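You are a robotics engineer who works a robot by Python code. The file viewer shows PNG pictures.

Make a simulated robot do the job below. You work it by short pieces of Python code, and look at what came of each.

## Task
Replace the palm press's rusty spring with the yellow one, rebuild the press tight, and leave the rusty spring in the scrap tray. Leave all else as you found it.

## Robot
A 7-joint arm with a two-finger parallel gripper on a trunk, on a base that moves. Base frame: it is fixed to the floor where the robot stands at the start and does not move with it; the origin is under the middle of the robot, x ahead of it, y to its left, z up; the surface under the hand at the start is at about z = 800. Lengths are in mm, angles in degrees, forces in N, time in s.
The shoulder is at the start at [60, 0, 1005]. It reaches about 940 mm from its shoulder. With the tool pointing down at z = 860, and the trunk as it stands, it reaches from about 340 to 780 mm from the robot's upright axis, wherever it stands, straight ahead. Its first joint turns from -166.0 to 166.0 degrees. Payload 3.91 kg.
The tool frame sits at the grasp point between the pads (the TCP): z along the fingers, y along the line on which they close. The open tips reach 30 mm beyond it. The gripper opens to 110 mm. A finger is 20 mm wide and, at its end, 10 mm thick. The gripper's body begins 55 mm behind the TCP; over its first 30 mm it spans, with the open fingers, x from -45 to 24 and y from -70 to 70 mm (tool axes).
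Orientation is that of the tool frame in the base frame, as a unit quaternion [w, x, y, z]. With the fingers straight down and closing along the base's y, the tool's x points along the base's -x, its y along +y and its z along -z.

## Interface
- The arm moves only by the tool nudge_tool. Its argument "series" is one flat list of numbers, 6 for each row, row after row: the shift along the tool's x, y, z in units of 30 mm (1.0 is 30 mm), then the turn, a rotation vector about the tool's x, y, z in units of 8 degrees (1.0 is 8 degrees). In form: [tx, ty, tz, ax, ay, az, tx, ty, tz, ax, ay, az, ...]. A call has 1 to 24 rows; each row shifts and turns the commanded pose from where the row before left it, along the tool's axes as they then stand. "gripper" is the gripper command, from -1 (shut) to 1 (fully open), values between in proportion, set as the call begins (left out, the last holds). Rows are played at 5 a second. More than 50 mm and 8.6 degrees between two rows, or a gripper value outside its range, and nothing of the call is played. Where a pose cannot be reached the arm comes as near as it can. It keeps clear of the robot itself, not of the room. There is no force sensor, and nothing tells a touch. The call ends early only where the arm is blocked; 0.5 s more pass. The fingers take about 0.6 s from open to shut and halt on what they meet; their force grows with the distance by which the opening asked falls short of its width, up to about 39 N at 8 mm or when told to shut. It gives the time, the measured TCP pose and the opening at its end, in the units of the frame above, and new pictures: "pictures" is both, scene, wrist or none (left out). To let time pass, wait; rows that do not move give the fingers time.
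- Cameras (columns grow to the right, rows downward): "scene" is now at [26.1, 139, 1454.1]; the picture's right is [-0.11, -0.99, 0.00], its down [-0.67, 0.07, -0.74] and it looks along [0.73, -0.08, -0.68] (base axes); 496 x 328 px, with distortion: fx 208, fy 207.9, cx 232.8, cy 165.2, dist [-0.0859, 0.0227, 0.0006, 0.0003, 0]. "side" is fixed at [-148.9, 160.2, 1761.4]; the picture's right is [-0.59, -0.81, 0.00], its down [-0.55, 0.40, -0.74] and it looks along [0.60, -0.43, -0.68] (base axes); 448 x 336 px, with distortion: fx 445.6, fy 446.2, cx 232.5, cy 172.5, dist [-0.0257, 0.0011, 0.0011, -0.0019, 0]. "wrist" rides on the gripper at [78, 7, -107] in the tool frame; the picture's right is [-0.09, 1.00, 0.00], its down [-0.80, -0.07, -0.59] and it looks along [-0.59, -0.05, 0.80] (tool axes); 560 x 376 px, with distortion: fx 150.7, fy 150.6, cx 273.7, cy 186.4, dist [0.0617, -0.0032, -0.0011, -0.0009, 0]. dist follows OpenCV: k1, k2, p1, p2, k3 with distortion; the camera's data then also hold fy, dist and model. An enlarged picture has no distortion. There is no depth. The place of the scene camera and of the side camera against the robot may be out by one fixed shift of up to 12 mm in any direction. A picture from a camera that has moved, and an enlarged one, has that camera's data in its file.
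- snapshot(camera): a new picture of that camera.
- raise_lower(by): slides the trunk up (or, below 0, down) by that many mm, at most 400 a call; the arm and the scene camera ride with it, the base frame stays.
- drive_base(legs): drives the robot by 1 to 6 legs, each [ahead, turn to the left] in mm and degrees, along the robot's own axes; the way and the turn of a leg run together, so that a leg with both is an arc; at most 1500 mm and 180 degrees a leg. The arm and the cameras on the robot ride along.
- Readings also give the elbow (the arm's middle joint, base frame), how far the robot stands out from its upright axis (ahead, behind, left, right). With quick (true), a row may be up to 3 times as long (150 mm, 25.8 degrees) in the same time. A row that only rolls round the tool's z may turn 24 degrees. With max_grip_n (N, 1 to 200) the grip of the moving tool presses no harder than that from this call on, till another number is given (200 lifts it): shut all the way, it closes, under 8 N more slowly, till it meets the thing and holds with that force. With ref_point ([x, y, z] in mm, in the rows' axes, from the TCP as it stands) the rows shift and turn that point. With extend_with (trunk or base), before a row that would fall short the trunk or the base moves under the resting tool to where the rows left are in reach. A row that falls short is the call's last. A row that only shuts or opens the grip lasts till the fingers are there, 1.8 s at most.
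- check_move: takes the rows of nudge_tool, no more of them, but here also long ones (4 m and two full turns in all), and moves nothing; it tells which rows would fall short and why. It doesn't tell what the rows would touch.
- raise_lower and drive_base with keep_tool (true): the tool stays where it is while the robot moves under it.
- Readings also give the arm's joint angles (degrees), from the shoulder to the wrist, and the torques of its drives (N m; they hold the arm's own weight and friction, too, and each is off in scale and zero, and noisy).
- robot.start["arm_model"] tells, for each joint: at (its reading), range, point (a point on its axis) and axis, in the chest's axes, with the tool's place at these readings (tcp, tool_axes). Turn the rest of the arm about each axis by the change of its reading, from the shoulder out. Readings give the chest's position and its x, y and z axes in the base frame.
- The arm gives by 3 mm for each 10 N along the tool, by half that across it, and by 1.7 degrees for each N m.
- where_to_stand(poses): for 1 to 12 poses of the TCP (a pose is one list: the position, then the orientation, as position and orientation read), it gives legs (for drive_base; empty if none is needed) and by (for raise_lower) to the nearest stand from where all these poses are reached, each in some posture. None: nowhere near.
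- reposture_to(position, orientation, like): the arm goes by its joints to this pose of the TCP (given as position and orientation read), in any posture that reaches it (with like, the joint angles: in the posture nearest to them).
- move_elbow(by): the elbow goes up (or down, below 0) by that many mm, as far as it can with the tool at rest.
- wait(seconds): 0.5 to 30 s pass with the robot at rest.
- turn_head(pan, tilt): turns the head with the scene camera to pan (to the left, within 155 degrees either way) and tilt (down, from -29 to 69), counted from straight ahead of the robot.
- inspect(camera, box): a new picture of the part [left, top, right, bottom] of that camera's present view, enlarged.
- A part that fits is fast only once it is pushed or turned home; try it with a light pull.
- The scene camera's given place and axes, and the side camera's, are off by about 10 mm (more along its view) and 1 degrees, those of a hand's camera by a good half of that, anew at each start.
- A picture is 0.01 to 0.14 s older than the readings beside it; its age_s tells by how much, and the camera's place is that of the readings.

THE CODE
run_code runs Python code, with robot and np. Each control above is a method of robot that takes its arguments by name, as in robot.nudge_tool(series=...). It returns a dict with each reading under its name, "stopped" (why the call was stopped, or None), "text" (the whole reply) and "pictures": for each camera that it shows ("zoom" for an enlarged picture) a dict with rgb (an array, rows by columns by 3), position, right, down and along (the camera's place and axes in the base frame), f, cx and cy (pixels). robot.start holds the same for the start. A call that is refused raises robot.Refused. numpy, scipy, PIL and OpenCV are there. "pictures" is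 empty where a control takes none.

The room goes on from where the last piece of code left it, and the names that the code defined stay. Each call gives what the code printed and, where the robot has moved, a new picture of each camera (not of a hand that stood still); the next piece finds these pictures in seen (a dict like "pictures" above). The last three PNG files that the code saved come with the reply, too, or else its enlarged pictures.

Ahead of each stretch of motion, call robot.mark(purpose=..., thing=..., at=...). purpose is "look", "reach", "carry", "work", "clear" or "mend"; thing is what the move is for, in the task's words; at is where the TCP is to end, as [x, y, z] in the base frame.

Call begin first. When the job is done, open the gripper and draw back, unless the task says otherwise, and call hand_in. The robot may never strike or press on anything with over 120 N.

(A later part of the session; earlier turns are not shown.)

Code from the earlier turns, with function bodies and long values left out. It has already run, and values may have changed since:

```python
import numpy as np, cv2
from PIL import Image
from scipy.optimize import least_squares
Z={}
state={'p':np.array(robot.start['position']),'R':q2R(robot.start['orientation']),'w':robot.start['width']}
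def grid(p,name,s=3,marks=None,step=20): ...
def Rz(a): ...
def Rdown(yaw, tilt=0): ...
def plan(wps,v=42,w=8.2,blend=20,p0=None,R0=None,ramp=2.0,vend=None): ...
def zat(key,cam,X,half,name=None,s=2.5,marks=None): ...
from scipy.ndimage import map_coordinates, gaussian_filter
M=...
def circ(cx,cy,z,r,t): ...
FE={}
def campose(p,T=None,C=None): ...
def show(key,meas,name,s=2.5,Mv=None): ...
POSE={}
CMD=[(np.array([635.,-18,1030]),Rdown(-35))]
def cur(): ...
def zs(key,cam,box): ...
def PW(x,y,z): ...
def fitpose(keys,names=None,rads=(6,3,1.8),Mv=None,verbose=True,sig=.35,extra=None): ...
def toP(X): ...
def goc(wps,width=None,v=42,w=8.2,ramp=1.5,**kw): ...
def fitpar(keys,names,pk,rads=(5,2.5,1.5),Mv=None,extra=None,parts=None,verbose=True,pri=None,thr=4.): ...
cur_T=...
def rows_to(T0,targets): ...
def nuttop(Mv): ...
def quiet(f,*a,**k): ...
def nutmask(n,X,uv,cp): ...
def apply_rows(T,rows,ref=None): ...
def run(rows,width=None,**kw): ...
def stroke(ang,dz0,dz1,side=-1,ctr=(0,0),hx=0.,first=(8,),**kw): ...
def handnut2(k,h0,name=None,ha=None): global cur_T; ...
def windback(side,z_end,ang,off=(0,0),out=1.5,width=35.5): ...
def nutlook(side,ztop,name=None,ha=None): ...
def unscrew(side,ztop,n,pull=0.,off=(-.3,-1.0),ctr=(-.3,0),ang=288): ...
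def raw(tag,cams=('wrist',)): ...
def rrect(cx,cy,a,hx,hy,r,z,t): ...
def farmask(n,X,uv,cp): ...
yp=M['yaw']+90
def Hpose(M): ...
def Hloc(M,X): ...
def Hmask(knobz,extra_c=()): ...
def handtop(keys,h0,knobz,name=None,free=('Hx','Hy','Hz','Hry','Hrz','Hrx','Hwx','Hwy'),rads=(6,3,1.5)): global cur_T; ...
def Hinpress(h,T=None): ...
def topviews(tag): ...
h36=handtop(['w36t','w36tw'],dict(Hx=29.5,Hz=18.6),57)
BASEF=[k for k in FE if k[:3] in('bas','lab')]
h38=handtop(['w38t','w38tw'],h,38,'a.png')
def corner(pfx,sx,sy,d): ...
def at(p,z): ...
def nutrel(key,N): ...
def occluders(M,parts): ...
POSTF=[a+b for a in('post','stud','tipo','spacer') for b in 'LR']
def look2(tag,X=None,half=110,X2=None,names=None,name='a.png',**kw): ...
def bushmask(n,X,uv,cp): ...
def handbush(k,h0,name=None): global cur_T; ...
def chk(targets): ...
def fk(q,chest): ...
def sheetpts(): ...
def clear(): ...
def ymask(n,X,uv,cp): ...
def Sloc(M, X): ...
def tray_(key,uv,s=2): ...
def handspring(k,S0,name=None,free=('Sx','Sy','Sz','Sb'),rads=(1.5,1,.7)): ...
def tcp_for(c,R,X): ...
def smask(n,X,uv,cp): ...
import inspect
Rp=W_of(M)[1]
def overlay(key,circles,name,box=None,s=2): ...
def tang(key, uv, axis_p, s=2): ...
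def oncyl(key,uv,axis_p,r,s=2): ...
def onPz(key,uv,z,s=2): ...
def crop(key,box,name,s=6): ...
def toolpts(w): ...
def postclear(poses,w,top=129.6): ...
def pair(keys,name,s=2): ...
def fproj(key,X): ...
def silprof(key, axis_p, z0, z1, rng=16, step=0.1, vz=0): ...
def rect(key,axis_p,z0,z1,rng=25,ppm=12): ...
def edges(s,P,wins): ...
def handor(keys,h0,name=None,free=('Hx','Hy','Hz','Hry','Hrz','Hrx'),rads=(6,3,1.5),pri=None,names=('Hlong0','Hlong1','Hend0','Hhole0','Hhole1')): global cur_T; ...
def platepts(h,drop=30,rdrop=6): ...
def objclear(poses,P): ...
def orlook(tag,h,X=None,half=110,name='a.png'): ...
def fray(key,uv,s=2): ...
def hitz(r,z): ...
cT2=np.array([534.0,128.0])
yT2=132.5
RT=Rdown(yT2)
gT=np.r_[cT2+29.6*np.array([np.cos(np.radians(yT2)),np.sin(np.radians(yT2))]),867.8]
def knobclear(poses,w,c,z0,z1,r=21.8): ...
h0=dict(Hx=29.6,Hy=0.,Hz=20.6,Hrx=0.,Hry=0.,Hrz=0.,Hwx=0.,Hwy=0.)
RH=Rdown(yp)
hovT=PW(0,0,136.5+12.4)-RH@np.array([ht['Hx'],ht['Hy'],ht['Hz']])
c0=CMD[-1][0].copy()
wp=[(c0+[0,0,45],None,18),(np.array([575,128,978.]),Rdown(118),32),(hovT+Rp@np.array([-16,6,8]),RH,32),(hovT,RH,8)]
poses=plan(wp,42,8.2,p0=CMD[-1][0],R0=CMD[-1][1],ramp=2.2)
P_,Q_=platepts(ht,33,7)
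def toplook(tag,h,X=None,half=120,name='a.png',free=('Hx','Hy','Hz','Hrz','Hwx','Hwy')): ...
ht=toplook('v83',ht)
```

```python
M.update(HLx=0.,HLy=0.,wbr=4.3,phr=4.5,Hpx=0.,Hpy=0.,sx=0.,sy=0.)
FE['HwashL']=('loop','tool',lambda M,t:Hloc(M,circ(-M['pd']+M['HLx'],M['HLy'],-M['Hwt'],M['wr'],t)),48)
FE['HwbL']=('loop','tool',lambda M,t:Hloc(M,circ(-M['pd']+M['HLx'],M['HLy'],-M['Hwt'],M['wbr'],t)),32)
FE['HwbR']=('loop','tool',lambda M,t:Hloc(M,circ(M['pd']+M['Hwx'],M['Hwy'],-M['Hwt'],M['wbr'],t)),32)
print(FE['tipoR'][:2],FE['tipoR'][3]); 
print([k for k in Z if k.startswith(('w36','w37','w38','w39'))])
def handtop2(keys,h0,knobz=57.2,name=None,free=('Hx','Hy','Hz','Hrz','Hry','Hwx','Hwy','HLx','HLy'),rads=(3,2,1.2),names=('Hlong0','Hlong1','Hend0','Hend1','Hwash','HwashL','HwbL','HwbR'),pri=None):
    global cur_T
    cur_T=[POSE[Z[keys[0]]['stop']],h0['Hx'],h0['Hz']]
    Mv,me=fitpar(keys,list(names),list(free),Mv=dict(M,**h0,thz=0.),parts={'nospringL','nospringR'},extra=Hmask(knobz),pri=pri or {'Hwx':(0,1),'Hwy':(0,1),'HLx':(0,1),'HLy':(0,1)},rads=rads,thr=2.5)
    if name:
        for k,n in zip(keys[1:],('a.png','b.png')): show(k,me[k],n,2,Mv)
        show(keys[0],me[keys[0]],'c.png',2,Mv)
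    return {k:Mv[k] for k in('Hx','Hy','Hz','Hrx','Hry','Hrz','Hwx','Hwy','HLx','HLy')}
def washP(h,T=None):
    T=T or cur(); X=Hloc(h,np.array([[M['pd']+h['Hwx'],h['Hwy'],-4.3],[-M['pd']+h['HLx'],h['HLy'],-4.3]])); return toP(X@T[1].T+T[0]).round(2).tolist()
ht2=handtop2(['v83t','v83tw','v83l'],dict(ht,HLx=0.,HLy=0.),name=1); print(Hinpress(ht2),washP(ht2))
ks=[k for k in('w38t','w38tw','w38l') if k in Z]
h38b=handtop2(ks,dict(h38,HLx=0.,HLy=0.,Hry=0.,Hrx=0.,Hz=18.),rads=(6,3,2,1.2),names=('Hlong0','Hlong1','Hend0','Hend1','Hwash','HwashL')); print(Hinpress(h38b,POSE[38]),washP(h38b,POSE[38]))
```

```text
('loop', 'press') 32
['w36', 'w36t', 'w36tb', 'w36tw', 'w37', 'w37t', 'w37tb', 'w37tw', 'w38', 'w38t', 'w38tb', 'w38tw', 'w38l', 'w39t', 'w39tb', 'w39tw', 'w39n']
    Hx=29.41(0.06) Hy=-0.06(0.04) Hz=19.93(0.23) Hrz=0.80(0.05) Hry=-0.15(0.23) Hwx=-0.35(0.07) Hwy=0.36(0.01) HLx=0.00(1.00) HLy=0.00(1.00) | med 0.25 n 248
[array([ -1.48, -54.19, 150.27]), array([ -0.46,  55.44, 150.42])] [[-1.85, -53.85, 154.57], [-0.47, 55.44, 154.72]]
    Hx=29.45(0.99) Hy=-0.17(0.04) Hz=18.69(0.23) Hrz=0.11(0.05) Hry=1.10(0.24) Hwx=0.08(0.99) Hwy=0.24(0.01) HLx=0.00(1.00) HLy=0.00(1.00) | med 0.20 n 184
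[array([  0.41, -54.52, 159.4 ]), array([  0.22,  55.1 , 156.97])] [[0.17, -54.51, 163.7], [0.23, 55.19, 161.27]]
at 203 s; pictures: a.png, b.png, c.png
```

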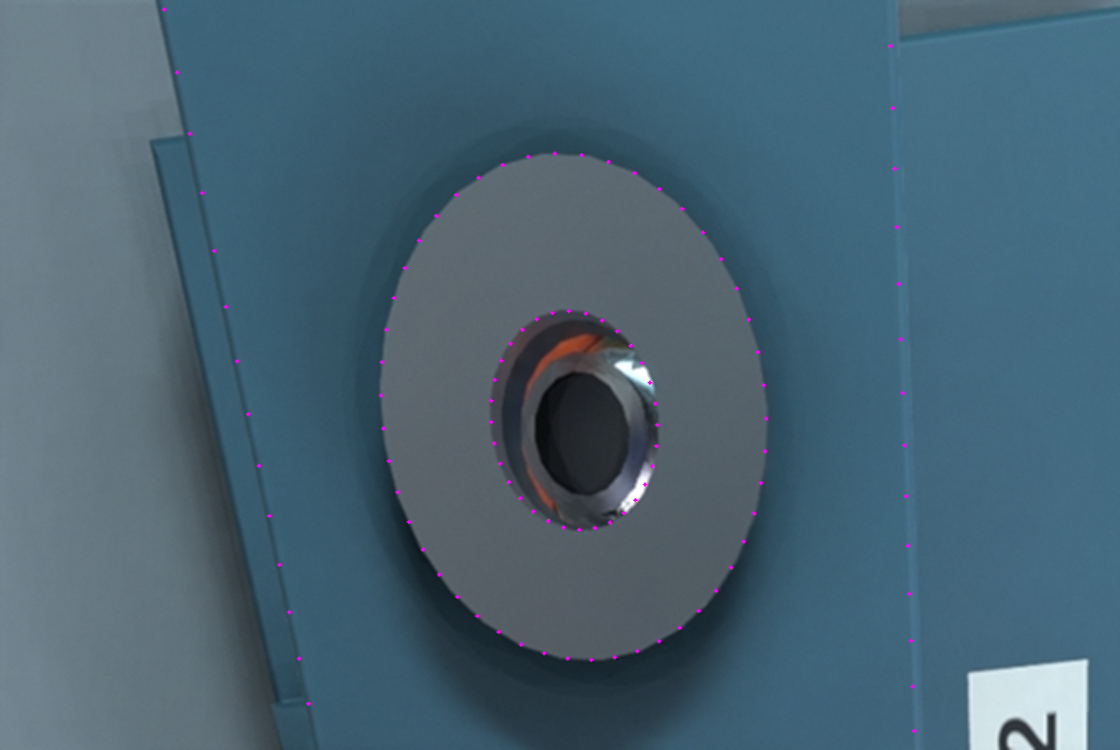

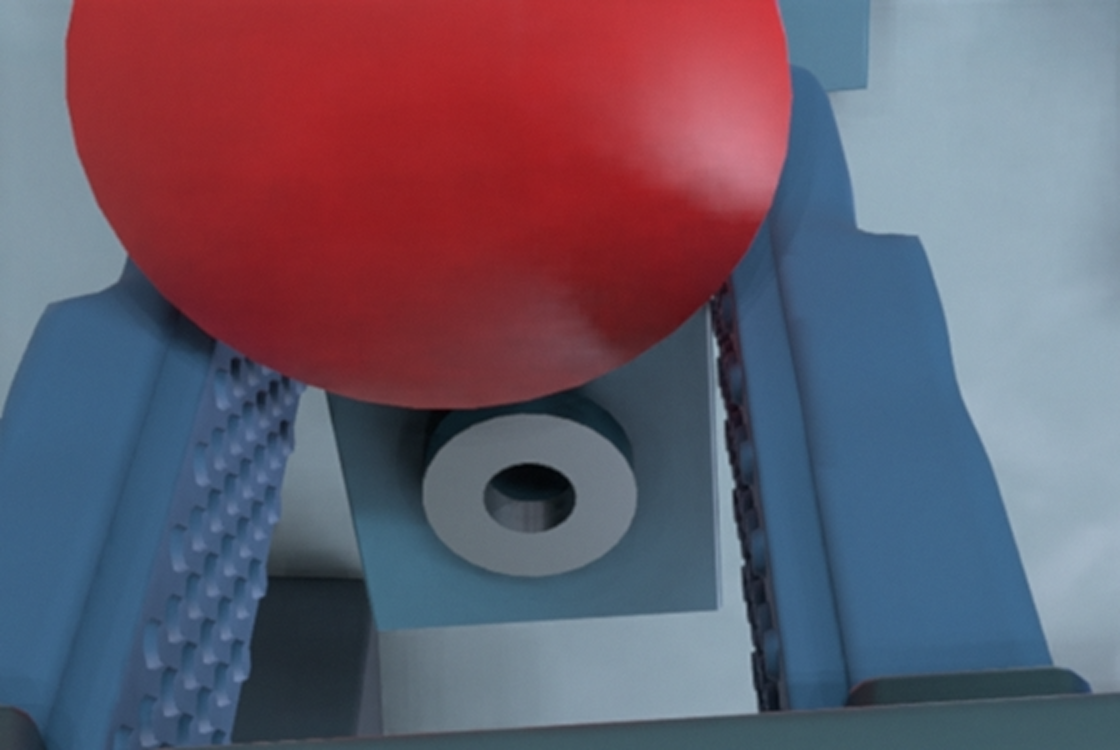

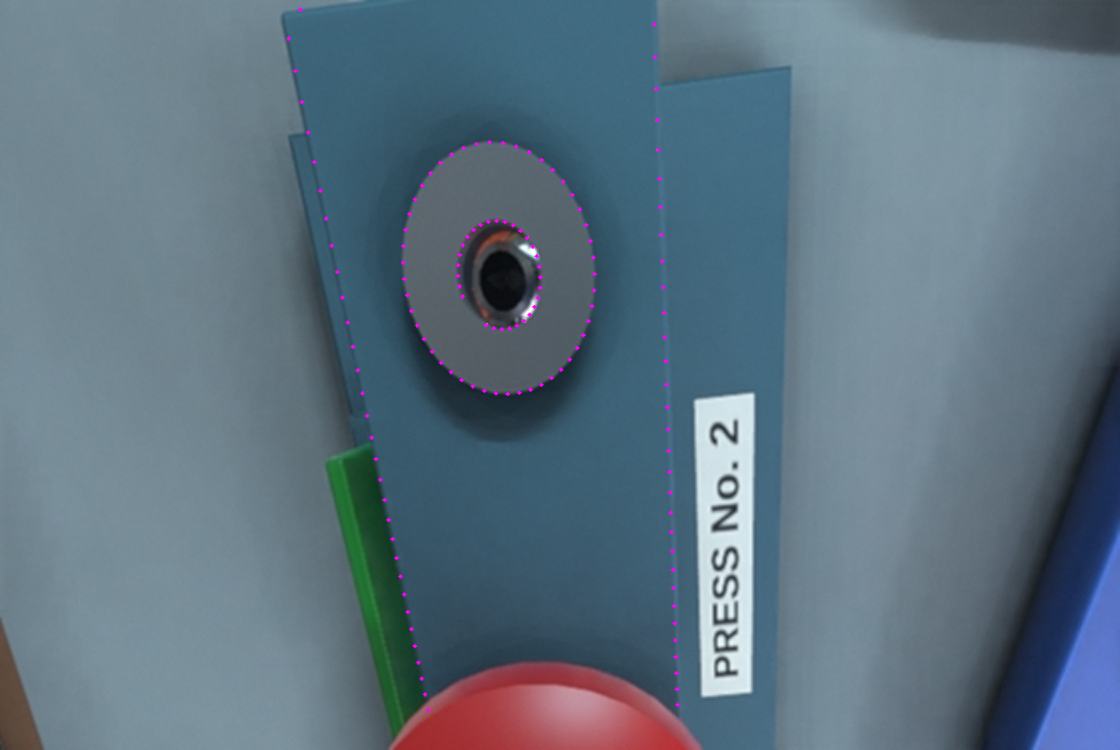

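```python
def ringfit(key,c,r,zt,frame='tool',rad=1.0,angs=None,its=3,freer=True,name=None):
    """fit a circle lying in a plane z=zt of the tool (or press) frame to the strongest nearby edges"""
    p=Z[key]; o,A=campose(p); T=POSE[p['stop']]; im=gaussian_filter(p['rgb'].astype(float),(.6,.6,0))
    W=(lambda X:X@T[1].T+T[0]) if frame=='tool' else (lambda X:X@Rp.T+PW(0,0,0))
    def pr(X):
        d=(W(X)-o)@A; return np.c_[p['cx']+p['f']*d[:,0]/d[:,2],p['cy']+p['f']*d[:,1]/d[:,2]]
    c=np.array(c,float); angs=np.radians(np.arange(0,360,6) if angs is None else angs)
    for it in range(its):
        s=np.arange(-rad,rad+1e-6,.03); pts=[]
        for a in angs:
            n=np.array([np.cos(a),np.sin(a)]); X=np.c_[c+(r+s[:,None])*n,np.full(len(s),zt)]; uv=pr(X)
            if (uv<2).any() or (uv[:,0]>im.shape[1]-3).any() or (uv[:,1]>im.shape[0]-3).any(): continue
            v=np.stack([map_coordinates(im[...,k],[uv[:,1],uv[:,0]],order=1) for k in range(3)],1); g=np.linalg.norm(np.gradient(gaussian_filter(v,(3,0)),axis=0),axis=1); i=np.argmax(g)
            if 2<i<len(s)-3 and g[i]>.35: pts.append(X[i,:2])
        pts=np.array(pts)
        f=lambda x:np.linalg.norm(pts-x[:2],axis=1)-(x[2] if freer else r)
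        sol=least_squares(f,np.r_[c,r],loss='cauchy',f_scale=.08); c=sol.x[:2]; r=sol.x[2] if freer else r; rad=max(.5,rad*.6)
    if name:
        img=cv2.resize(p['rgb'],None,fx=2,fy=2,interpolation=cv2.INTER_CUBIC).copy()
        for u,v in pr(np.c_[pts,np.full(len(pts),zt)]): cv2.circle(img,(int(u*2+1),int(v*2+1)),2,(255,0,255),-1)
        Image.fromarray(img).save(name)
    return c,r,len(pts),float(np.median(np.abs(f(sol.x))))
def topstate(tag,h,stud=True,name=None):
    T=POSE[Z[tag+'tw']['stop']]; zt=h['Hz']-4.3
    o0=Hloc(dict(h,Hry=0),np.array([[M['pd'],0,0],[-M['pd'],0,0]]))
    cR=ringfit(tag+'tw',o0[0,:2],9.92,zt,rad=1.5); cL=ringfit(tag+'l',o0[1,:2],9.92,zt,rad=2,name=name); bL=ringfit(tag+'l',cL[0],4.3,zt,rad=1)
    print('washer R',cR[0].round(2),np.round(cR[1:],2),'L',cL[0].round(2),np.round(cL[1:],2),'boreL',bL[0].round(2),np.round(bL[1:],2),'sep %.2f'%np.linalg.norm(cR[0]-cL[0]))
    wR_,wL_=[toP(T[0]+T[1]@np.r_[c[0],zt]) for c in(cR,cL)]; print('in press R',wR_.round(2),'L',wL_.round(2),'plate holes',[toP(T[0]+T[1]@x).round(2) for x in o0])
    if stud:
        s=ringfit(tag+'tw',(0,-54.82),3.0,129.6,'press',rad=.9); print('stud tip R',s[0].round(2),np.round(s[1:],2))
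    return wR_,wL_
topstate('v83',ht,name='a.png')
print([ (k,Z[k]['stop'],toP(POSE[Z[k]['stop']][0]).round(1)) for k in('w36t','w37t','w38t')])
Z['w38_tw']=Z['w38tw'];Z['w38_l']=Z['w38l']; topstate('w38_',dict(h38b,Hz=18.),False)
for k,hh in(('w36',h36),('w37',h36)):
    hh=handtop([k+'t',k+'tw'],dict(hh,Hry=0),57.2,None,free=('Hx','Hy','Hz','Hrz','Hwx','Hwy')); print(k,Hinpress(hh,POSE[Z[k+'t']['stop']]))
```

```text
washer R [83.86  1.06] [ 9.93 60.    0.03] L [-25.39  -0.09] [ 9.96 60.    0.03] boreL [-25.47  -0.11] [ 4.29 60.    0.02] sep 109.26
in press R [ -1.85 -53.83 154.52] L [ -1.2   55.43 154.38] plate holes [array([ -1.48, -54.19, 150.22]), array([ -0.41,  55.45, 150.08])]
stud tip R [  0.33 -54.69] [ 2.95 60.    0.01]
[('w36t', 36, array([ -0.8,  29.5, 133.4])), ('w37t', 37, array([ -0.4,  29.2, 140.1])), ('w38t', 38, array([  0. ,  29.8, 176.8]))]
washer R [84.29  0.13] [ 9.95 60.    0.03] L [-25.18  -0.48] [ 9.95 60.    0.03] boreL [-25.24  -0.48] [ 4.26 60.    0.01] sep 109.47
in press R [  0.21 -54.54 163.33] L [  0.43  54.93 163.02] plate holes [array([  0.41, -54.53, 159.03]), array([  0.22,  55.11, 158.72])]
    Hx=29.60(0.05) Hy=-0.75(0.03) Hz=17.98(0.05) Hrz=0.57(0.04) Hwx=-0.21(0.05) Hwy=0.18(0.01) | med 0.23 n 193
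w36 [array([ -0.16, -54.89, 115.23]), array([  0.42,  54.75, 115.55])]
    Hx=29.61(0.04) Hy=-0.35(0.03) Hz=17.85(0.05) Hrz=0.42(0.03) Hwx=-0.14(0.04) Hwy=0.09(0.01) | med 0.20 n 195
w37 [array([ -0.03, -55.21, 121.98]), array([  0.26,  54.44, 122.3 ])]
at 203 s; pictures: a.png
```

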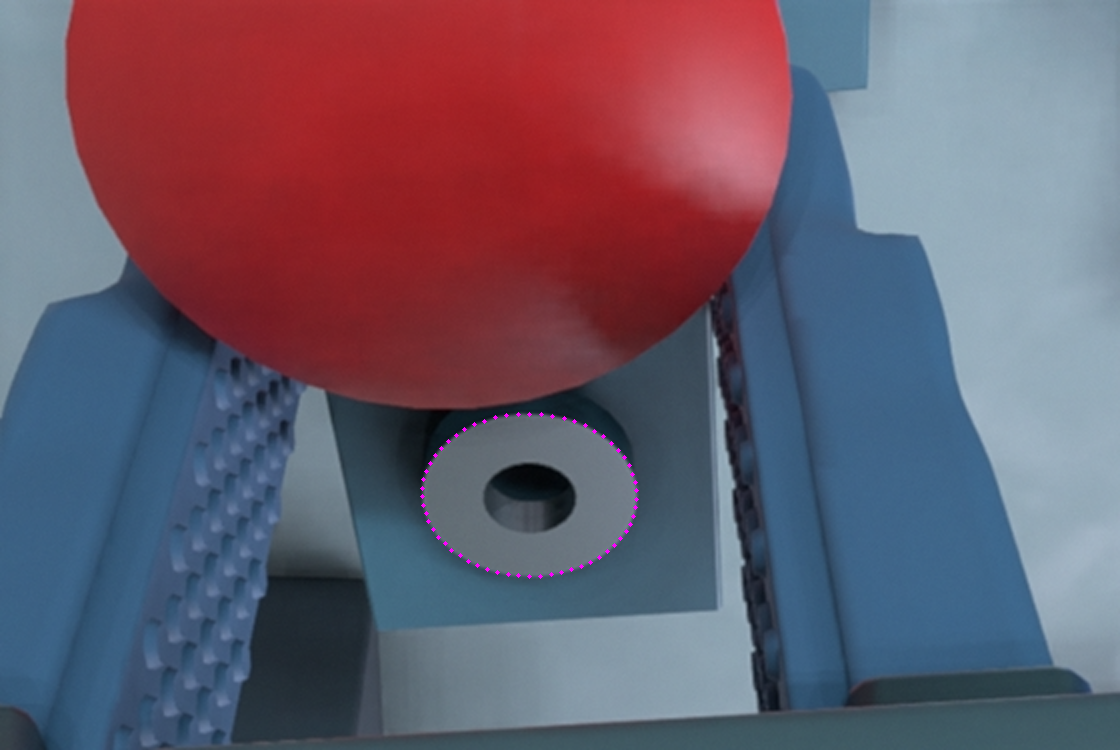

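```python
def adjust(dv,du,dz,dyaw,pivot,v=3,ramp=0.6,pre=None):
    """commanded pose shifted in press axes and turned (ccw) about a vertical axis through pivot (tool frame)"""
    p,R=CMD[-1]; R1=Rz(dyaw)@R; p1=p+R@pivot-R1@pivot+Rp@np.array([dv,du,0])
    wp=[] if pre is None else [(p1+[0,0,pre],R1,v)]
    return goc(wp+[(p1+[0,0,dz],R1,v)],ramp=ramp)
piv=np.array([29.4,0,20.])
adjust(1.65,-0.6,-5.8,0.37,piv,v=2.5)
ht=toplook('v84',ht); topstate('v84',ht)
zat('v84s','scene',PW(0,0,125),28); zat('v84d','side',PW(0,0,125),42); pair(['v84s','v84d'],'c.png',1.6)
```

```text
t 203.8 p [689.8  84.6 964.6] yaw 97.38 zax [0.08 0.09] w 35.3 stop None 
   q [22.4, 61.2, 69.2, 65.2, -55.3, 85.3, -61.5] tau [-0.3, -23.01, 8.92, -5.78, -0.11, 0.12, 0.13] chest [1.1, 1.2, 1004.6]
   stop 84 rows 4 read-cmd [-0.99  1.87 -1.25  0.13 -0.08 -0.04]
fit [690.74  84.02 966.8 ] inpress [  1.56  29.9  163.54] yaw 97.27 zax [ 0.05 -0.08] | med 0.21 n 151 sd [0.33 0.33 0.45 0.12 0.12 0.05]
    -tcp [ 0.94 -0.58  2.2  -0.16  0.03 -0.11] -cam [-0.07 -1.47  1.66 -0.25  0.03 -0.02] -cmd [-0.62  0.95  0.73 -0.08 -0.05 -0.1 ]
    Hx=29.41(0.05) Hy=-0.09(0.03) Hz=20.13(0.05) Hrz=0.82(0.04) Hwx=-0.35(0.05) Hwy=0.36(0.01) | med 0.21 n 192
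[array([  1.27, -54.36, 143.53]), array([  2.32,  55.28, 143.37])]
washer R [83.86  1.05] [ 9.93 60.    0.03] L [-25.4   -0.09] [ 9.97 60.    0.03] boreL [-25.48  -0.1 ] [ 4.29 60.    0.02] sep 109.27
in press R [  0.9  -53.99 147.83] L [  1.54  55.28 147.67] plate holes [array([  1.27, -54.36, 143.53]), array([  2.32,  55.28, 143.37])]
stud tip R [  0.57 -54.71] [ 2.95 60.    0.02]
at 204 s; pictures: scene, wrist, side, a.png, b.png, c.png
```

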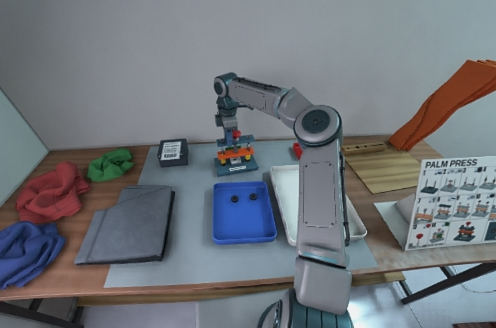

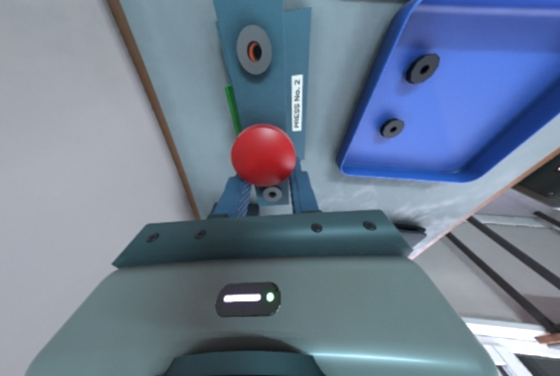

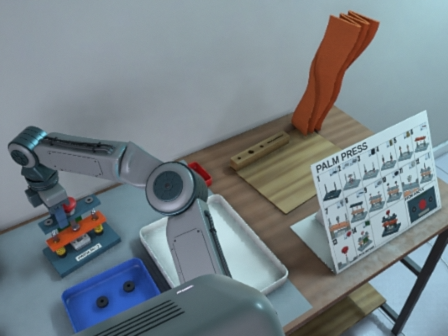

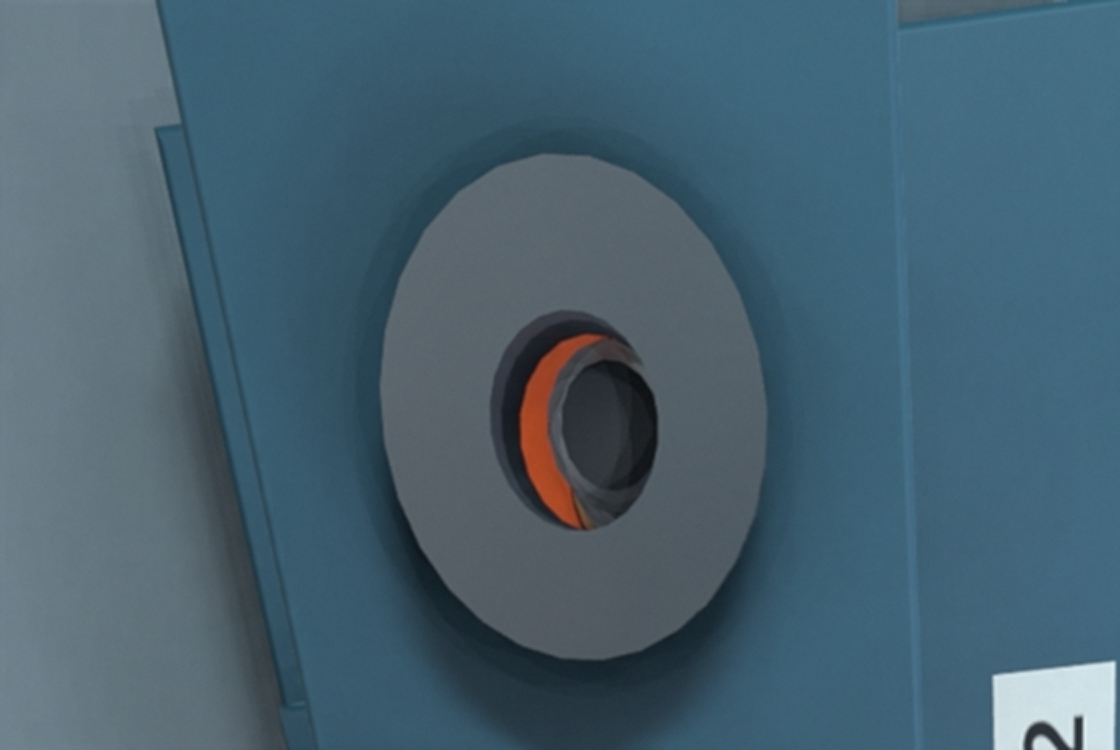

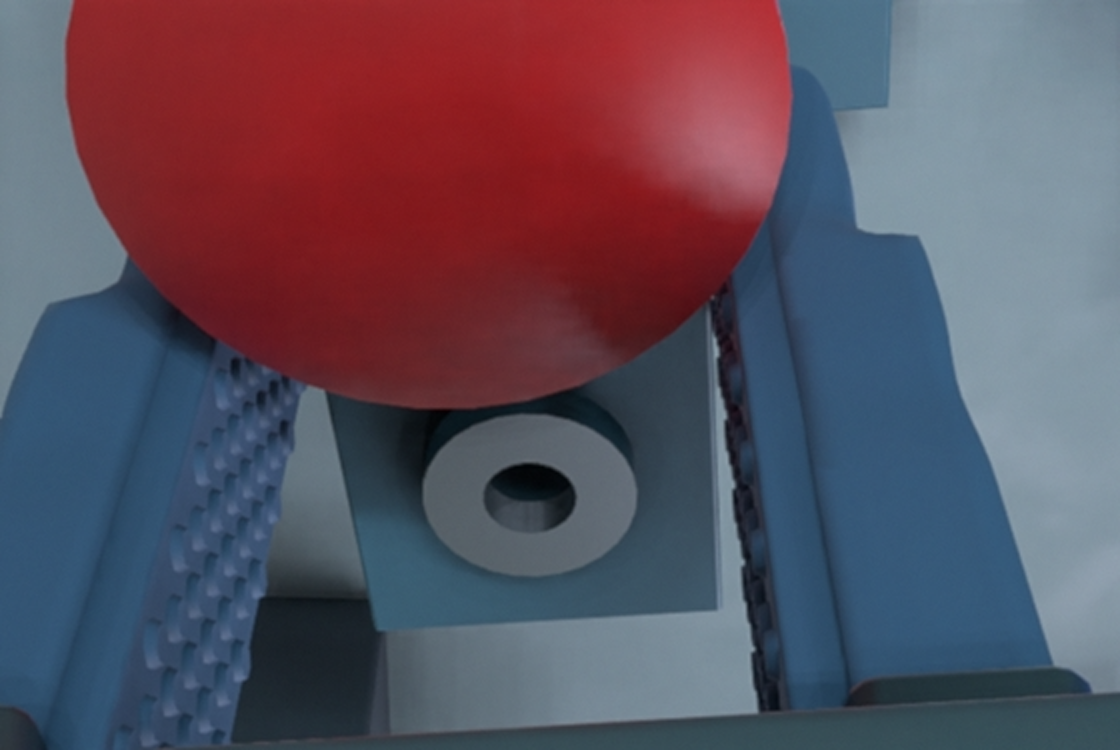

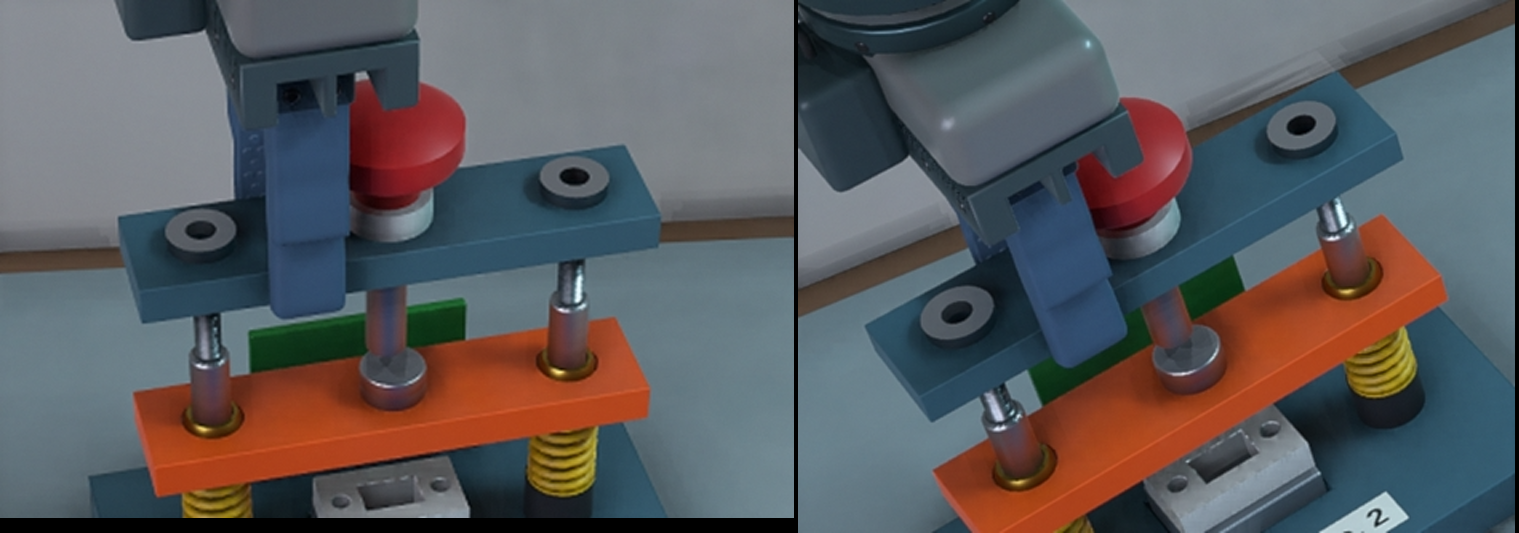

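```python
adjust(-0.8,-0.45,-0.6,0.35,piv,v=1.2,ramp=0.3)
ht=toplook('v85',ht); topstate('v85',ht)
```

```text
t 204.4 p [688.3  83.9 965.9] yaw 98.03 zax [0.08 0.09] w 35.3 stop None 
   q [22.7, 61.1, 69.4, 65.5, -55.2, 85.1, -61.9] tau [-0.35, -22.98, 8.95, -5.36, -0.03, 0.1, 0.08] chest [0.9, 1.0, 1004.6]
   stop 85 rows 2 read-cmd [-1.7   1.96  0.08  0.15 -0.1   0.21]
fit [689.47  83.59 966.96] inpress [  0.24  29.62 163.71] yaw 97.79 zax [ 0.13 -0.03] | med 0.18 n 138 sd [0.33 0.33 0.45 0.12 0.12 0.06]
    -tcp [ 1.17 -0.31  1.06 -0.12 -0.05 -0.23] -cam [ 0.41 -1.65  1.67 -0.25 -0.   -0.03] -cmd [-0.97  1.08  1.49 -0.03 -0.13  0.07]
    Hx=29.41(0.05) Hy=-0.11(0.03) Hz=20.14(0.05) Hrz=0.83(0.03) Hwx=-0.34(0.05) Hwy=0.36(0.01) | med 0.23 n 190
[array([  0.77, -54.62, 143.63]), array([  0.83,  55.03, 143.54])]
washer R [83.86  1.05] [ 9.93 60.    0.02] L [-25.42  -0.09] [ 9.97 60.    0.03] boreL [-25.5  -0.1] [ 4.3  60.    0.02] sep 109.29
in press R [  0.39 -54.26 147.93] L [  0.02  55.03 147.84] plate holes [array([  0.77, -54.62, 143.63]), array([  0.83,  55.03, 143.54])]
stud tip R [  0.42 -54.45] [ 2.98 60.    0.02]
at 204 s; pictures: scene, wrist, side, c.png, a.png, b.png
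```

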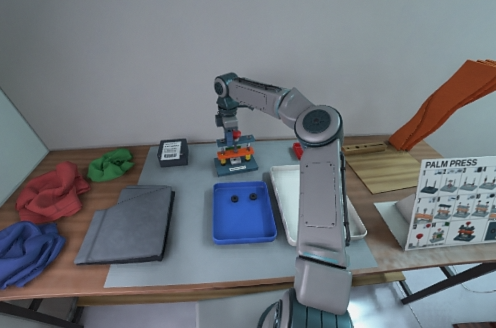

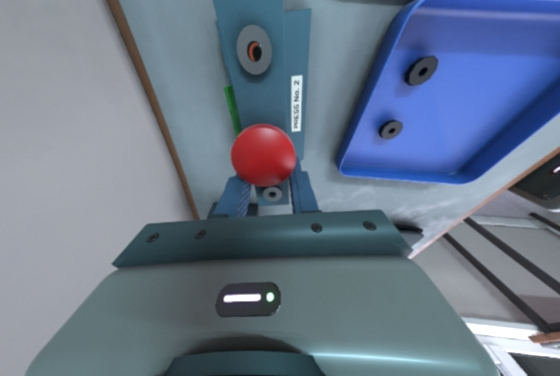

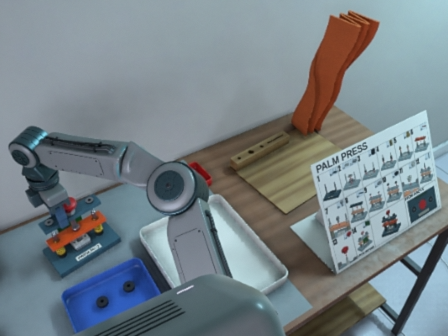

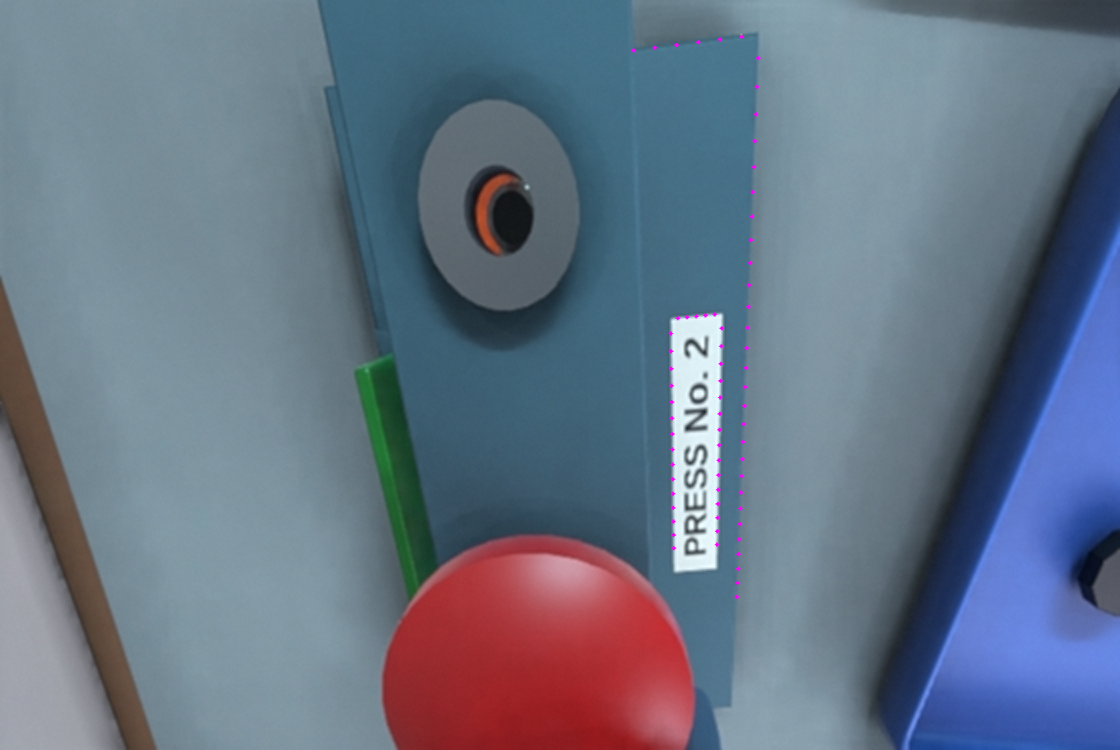

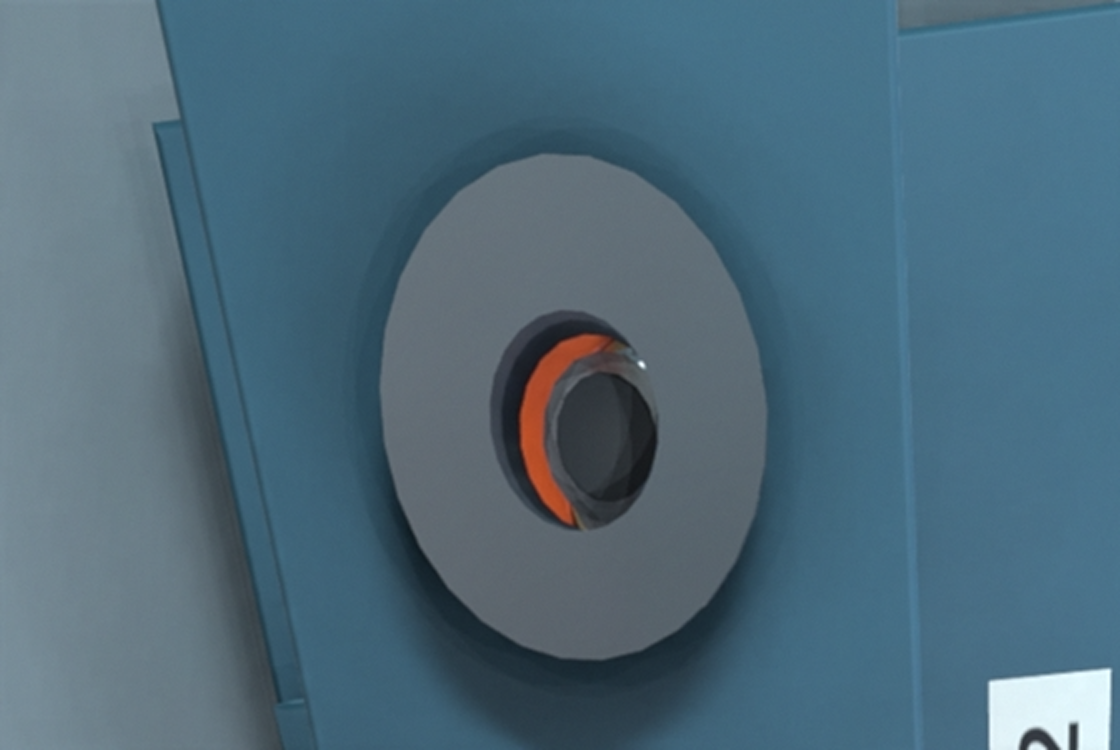

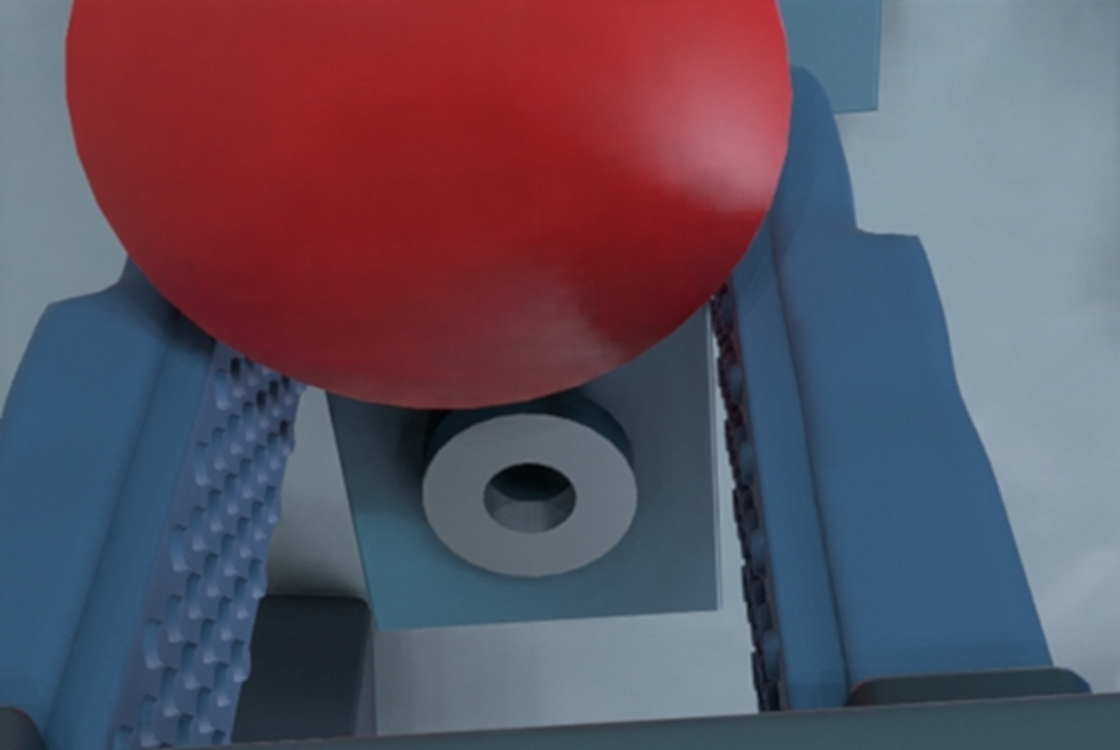

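```python
adjust(0,0,-8.5,0,piv,v=2.2,ramp=0.6)
ht=toplook('v86',ht); topstate('v86',ht)
```

```text
t 205.8 p [688.8  82.8 957.3] yaw 97.87 zax [ 0.1  -0.24] w 35.2 stop None 
   q [23.0, 62.4, 70.4, 66.0, -57.0, 85.3, -61.2] tau [-0.46, -22.01, 8.34, -5.27, -0.26, 0.08, 0.11] chest [0.2, 0.9, 1006.0]
   stop 86 rows 5 read-cmd [-1.46  0.62  0.89 -0.22 -0.05  0.09]
fit [689.67  83.05 960.15] inpress [  0.38  29.07 156.9 ] yaw 97.82 zax [ 0.12 -0.34] | med 0.18 n 167 sd [0.32 0.31 0.28 0.12 0.12 0.05]
    -tcp [ 0.87  0.25  2.85 -0.1  -0.02 -0.04] -cam [ 0.62 -0.6   1.63 -0.14 -0.11  0.08] -cmd [-0.77  0.55  3.19 -0.34 -0.12  0.1 ]
    Hx=30.34(0.06) Hy=-0.09(0.03) Hz=20.14(0.05) Hrz=0.82(0.04) Hwx=-1.27(0.06) Hwy=0.36(0.01) | med 0.22 n 193
[array([  0.93, -56.21, 137.28]), array([  0.92,  53.43, 136.61])]
washer R [83.86  1.04] [ 9.93 60.    0.03] L [-25.41  -0.09] [ 9.97 57.    0.03] boreL [-25.5   -0.08] [ 4.29 60.    0.02] sep 109.28
in press R [  0.56 -54.9  141.57] L [  0.12  54.38 140.9 ] plate holes [array([  0.93, -56.21, 137.28]), array([  0.92,  53.43, 136.61])]
stud tip R [  0.44 -55.09] [ 3.45 60.    0.08]
at 206 s; pictures: scene, wrist, side, c.png, a.png, b.png
```

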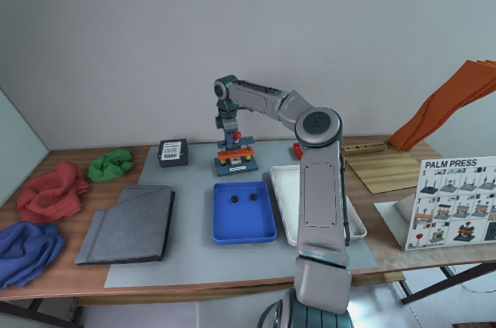

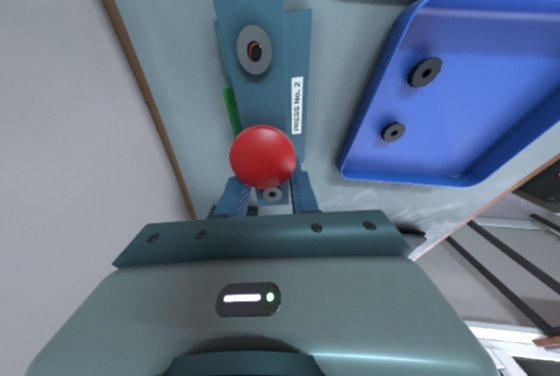

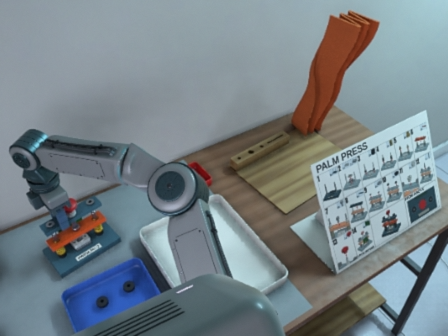

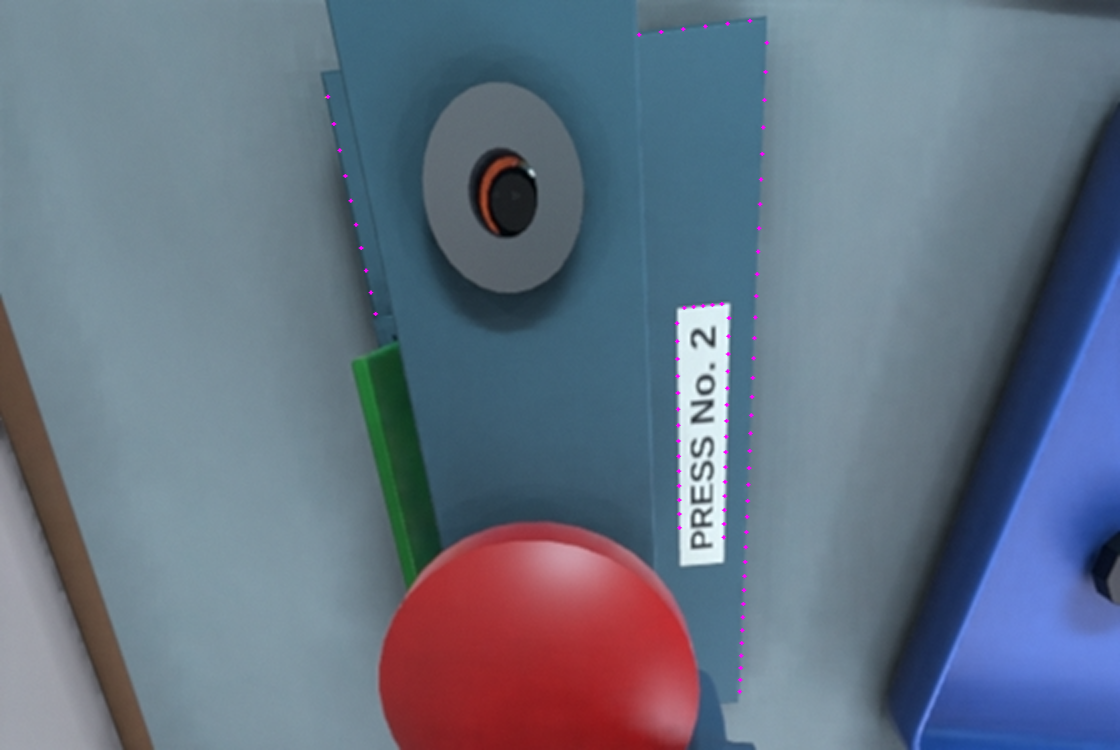

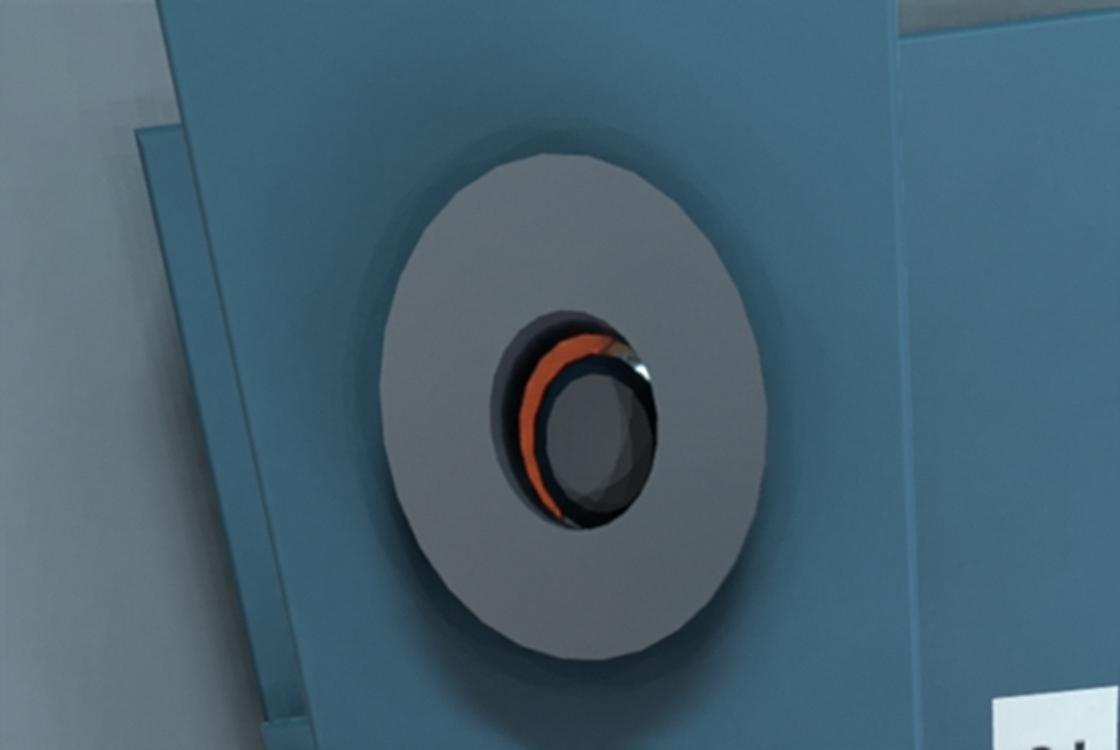

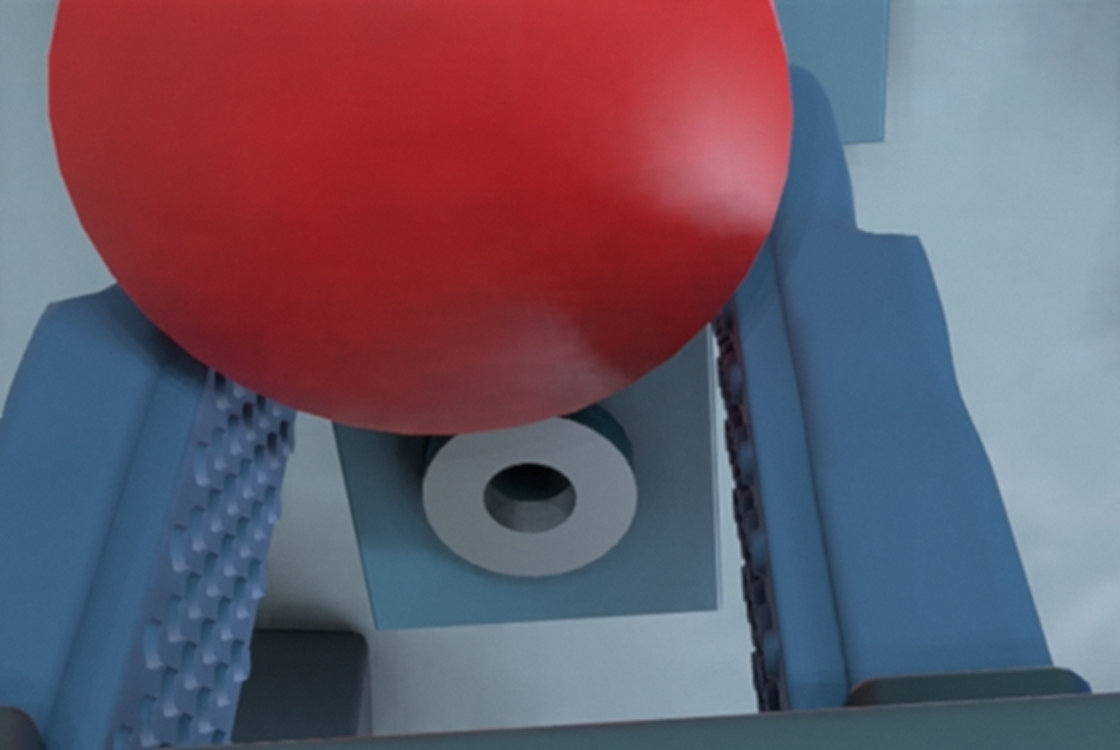

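```python
s=ringfit('v86tw',(0.4,-54.6),2.97,129.6,'press',rad=.45,freer=False); print(s)
adjust(0.05,0.15,-13.5,0,piv,v=2.6,ramp=0.6)
ht0=dict(ht,Hx=29.41,Hwx=-.35)
_=toplook('v87',ht0,free=('Hy','Hz','Hrz','Hwx','Hwy')); topstate('v87',ht0,False)
zat('v87s','scene',PW(0,0,125),28); zat('v87d','side',PW(0,0,125),42); pair(['v87s','v87d'],'c.png',1.6)
```

```text
(array([  0.48368284, -54.63596961]), 2.97, 60, 0.06894741486214584)
t 207.4 p [689.   82.5 943.1] yaw 97.70 zax [ 0.1  -0.24] w 35.2 stop None 
   q [23.0, 63.1, 69.6, 67.0, -57.4, 83.9, -60.6] tau [-0.33, -22.01, 8.82, -4.63, -0.24, -0.13, 0.0] chest [0.1, 0.9, 1006.0]
   stop 87 rows 6 read-cmd [-1.03  0.18 -0.17 -0.26 -0.06  0.05]
fit [689.87  83.04 945.84] inpress [  0.58  29.03 142.58] yaw 97.72 zax [ 0.09 -0.38] | med 0.17 n 163 sd [0.29 0.28 0.26 0.12 0.12 0.04]
    -tcp [ 0.87  0.54  2.74 -0.14  0.01  0.02] -cam [ 0.11 -0.35  2.23 -0.09 -0.06 -0.11] -cmd [-0.6   0.38  2.37 -0.38 -0.09  0.  ]
    Hy=-0.12(0.03) Hz=20.11(0.05) Hrz=0.84(0.04) Hwx=-0.35(0.01) Hwy=0.35(0.01) | med 0.22 n 193
[array([  0.97, -55.33, 123.04]), array([  1.19,  54.31, 122.3 ])]
Traceback (most recent call last):
  File "code102", line 4, in <module>
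    _=toplook('v87',ht0,free=('Hy','Hz','Hrz','Hwx','Hwy')); topstate('v87',ht0,False)
                                                             ~~~~~~~~^^^^^^^^^^^^^^^^^
  File "code98", line 26, in topstate
    cR=ringfit(tag+'tw',o0[0,:2],9.92,zt,rad=1.5); cL=ringfit(tag+'l',o0[1,:2],9.92,zt,rad=2,name=name); bL=ringfit(tag+'l',cL[0],4.3,zt,rad=1)
                                                                                                            ~~~~~~~^^^^^^^^^^^^^^^^^^^^^^^^^^^^
  File "code98", line 17, in ringfit
    sol=least_squares(f,np.r_[c,r],loss='cauchy',f_scale=.08); c=sol.x[:2]; r=sol.x[2] if freer else r; rad=max(.5,rad*.6)
  File "code98", line 16, in <lambda>
    f=lambda x:np.linalg.norm(pts-x[:2],axis=1)-(x[2] if freer else r)
                              ~~~^~~~~~
ValueError: operands could not be broadcast together with shapes (0,) (2,)
at 207 s; pictures: scene, wrist, side, c.png, a.png, b.png
```

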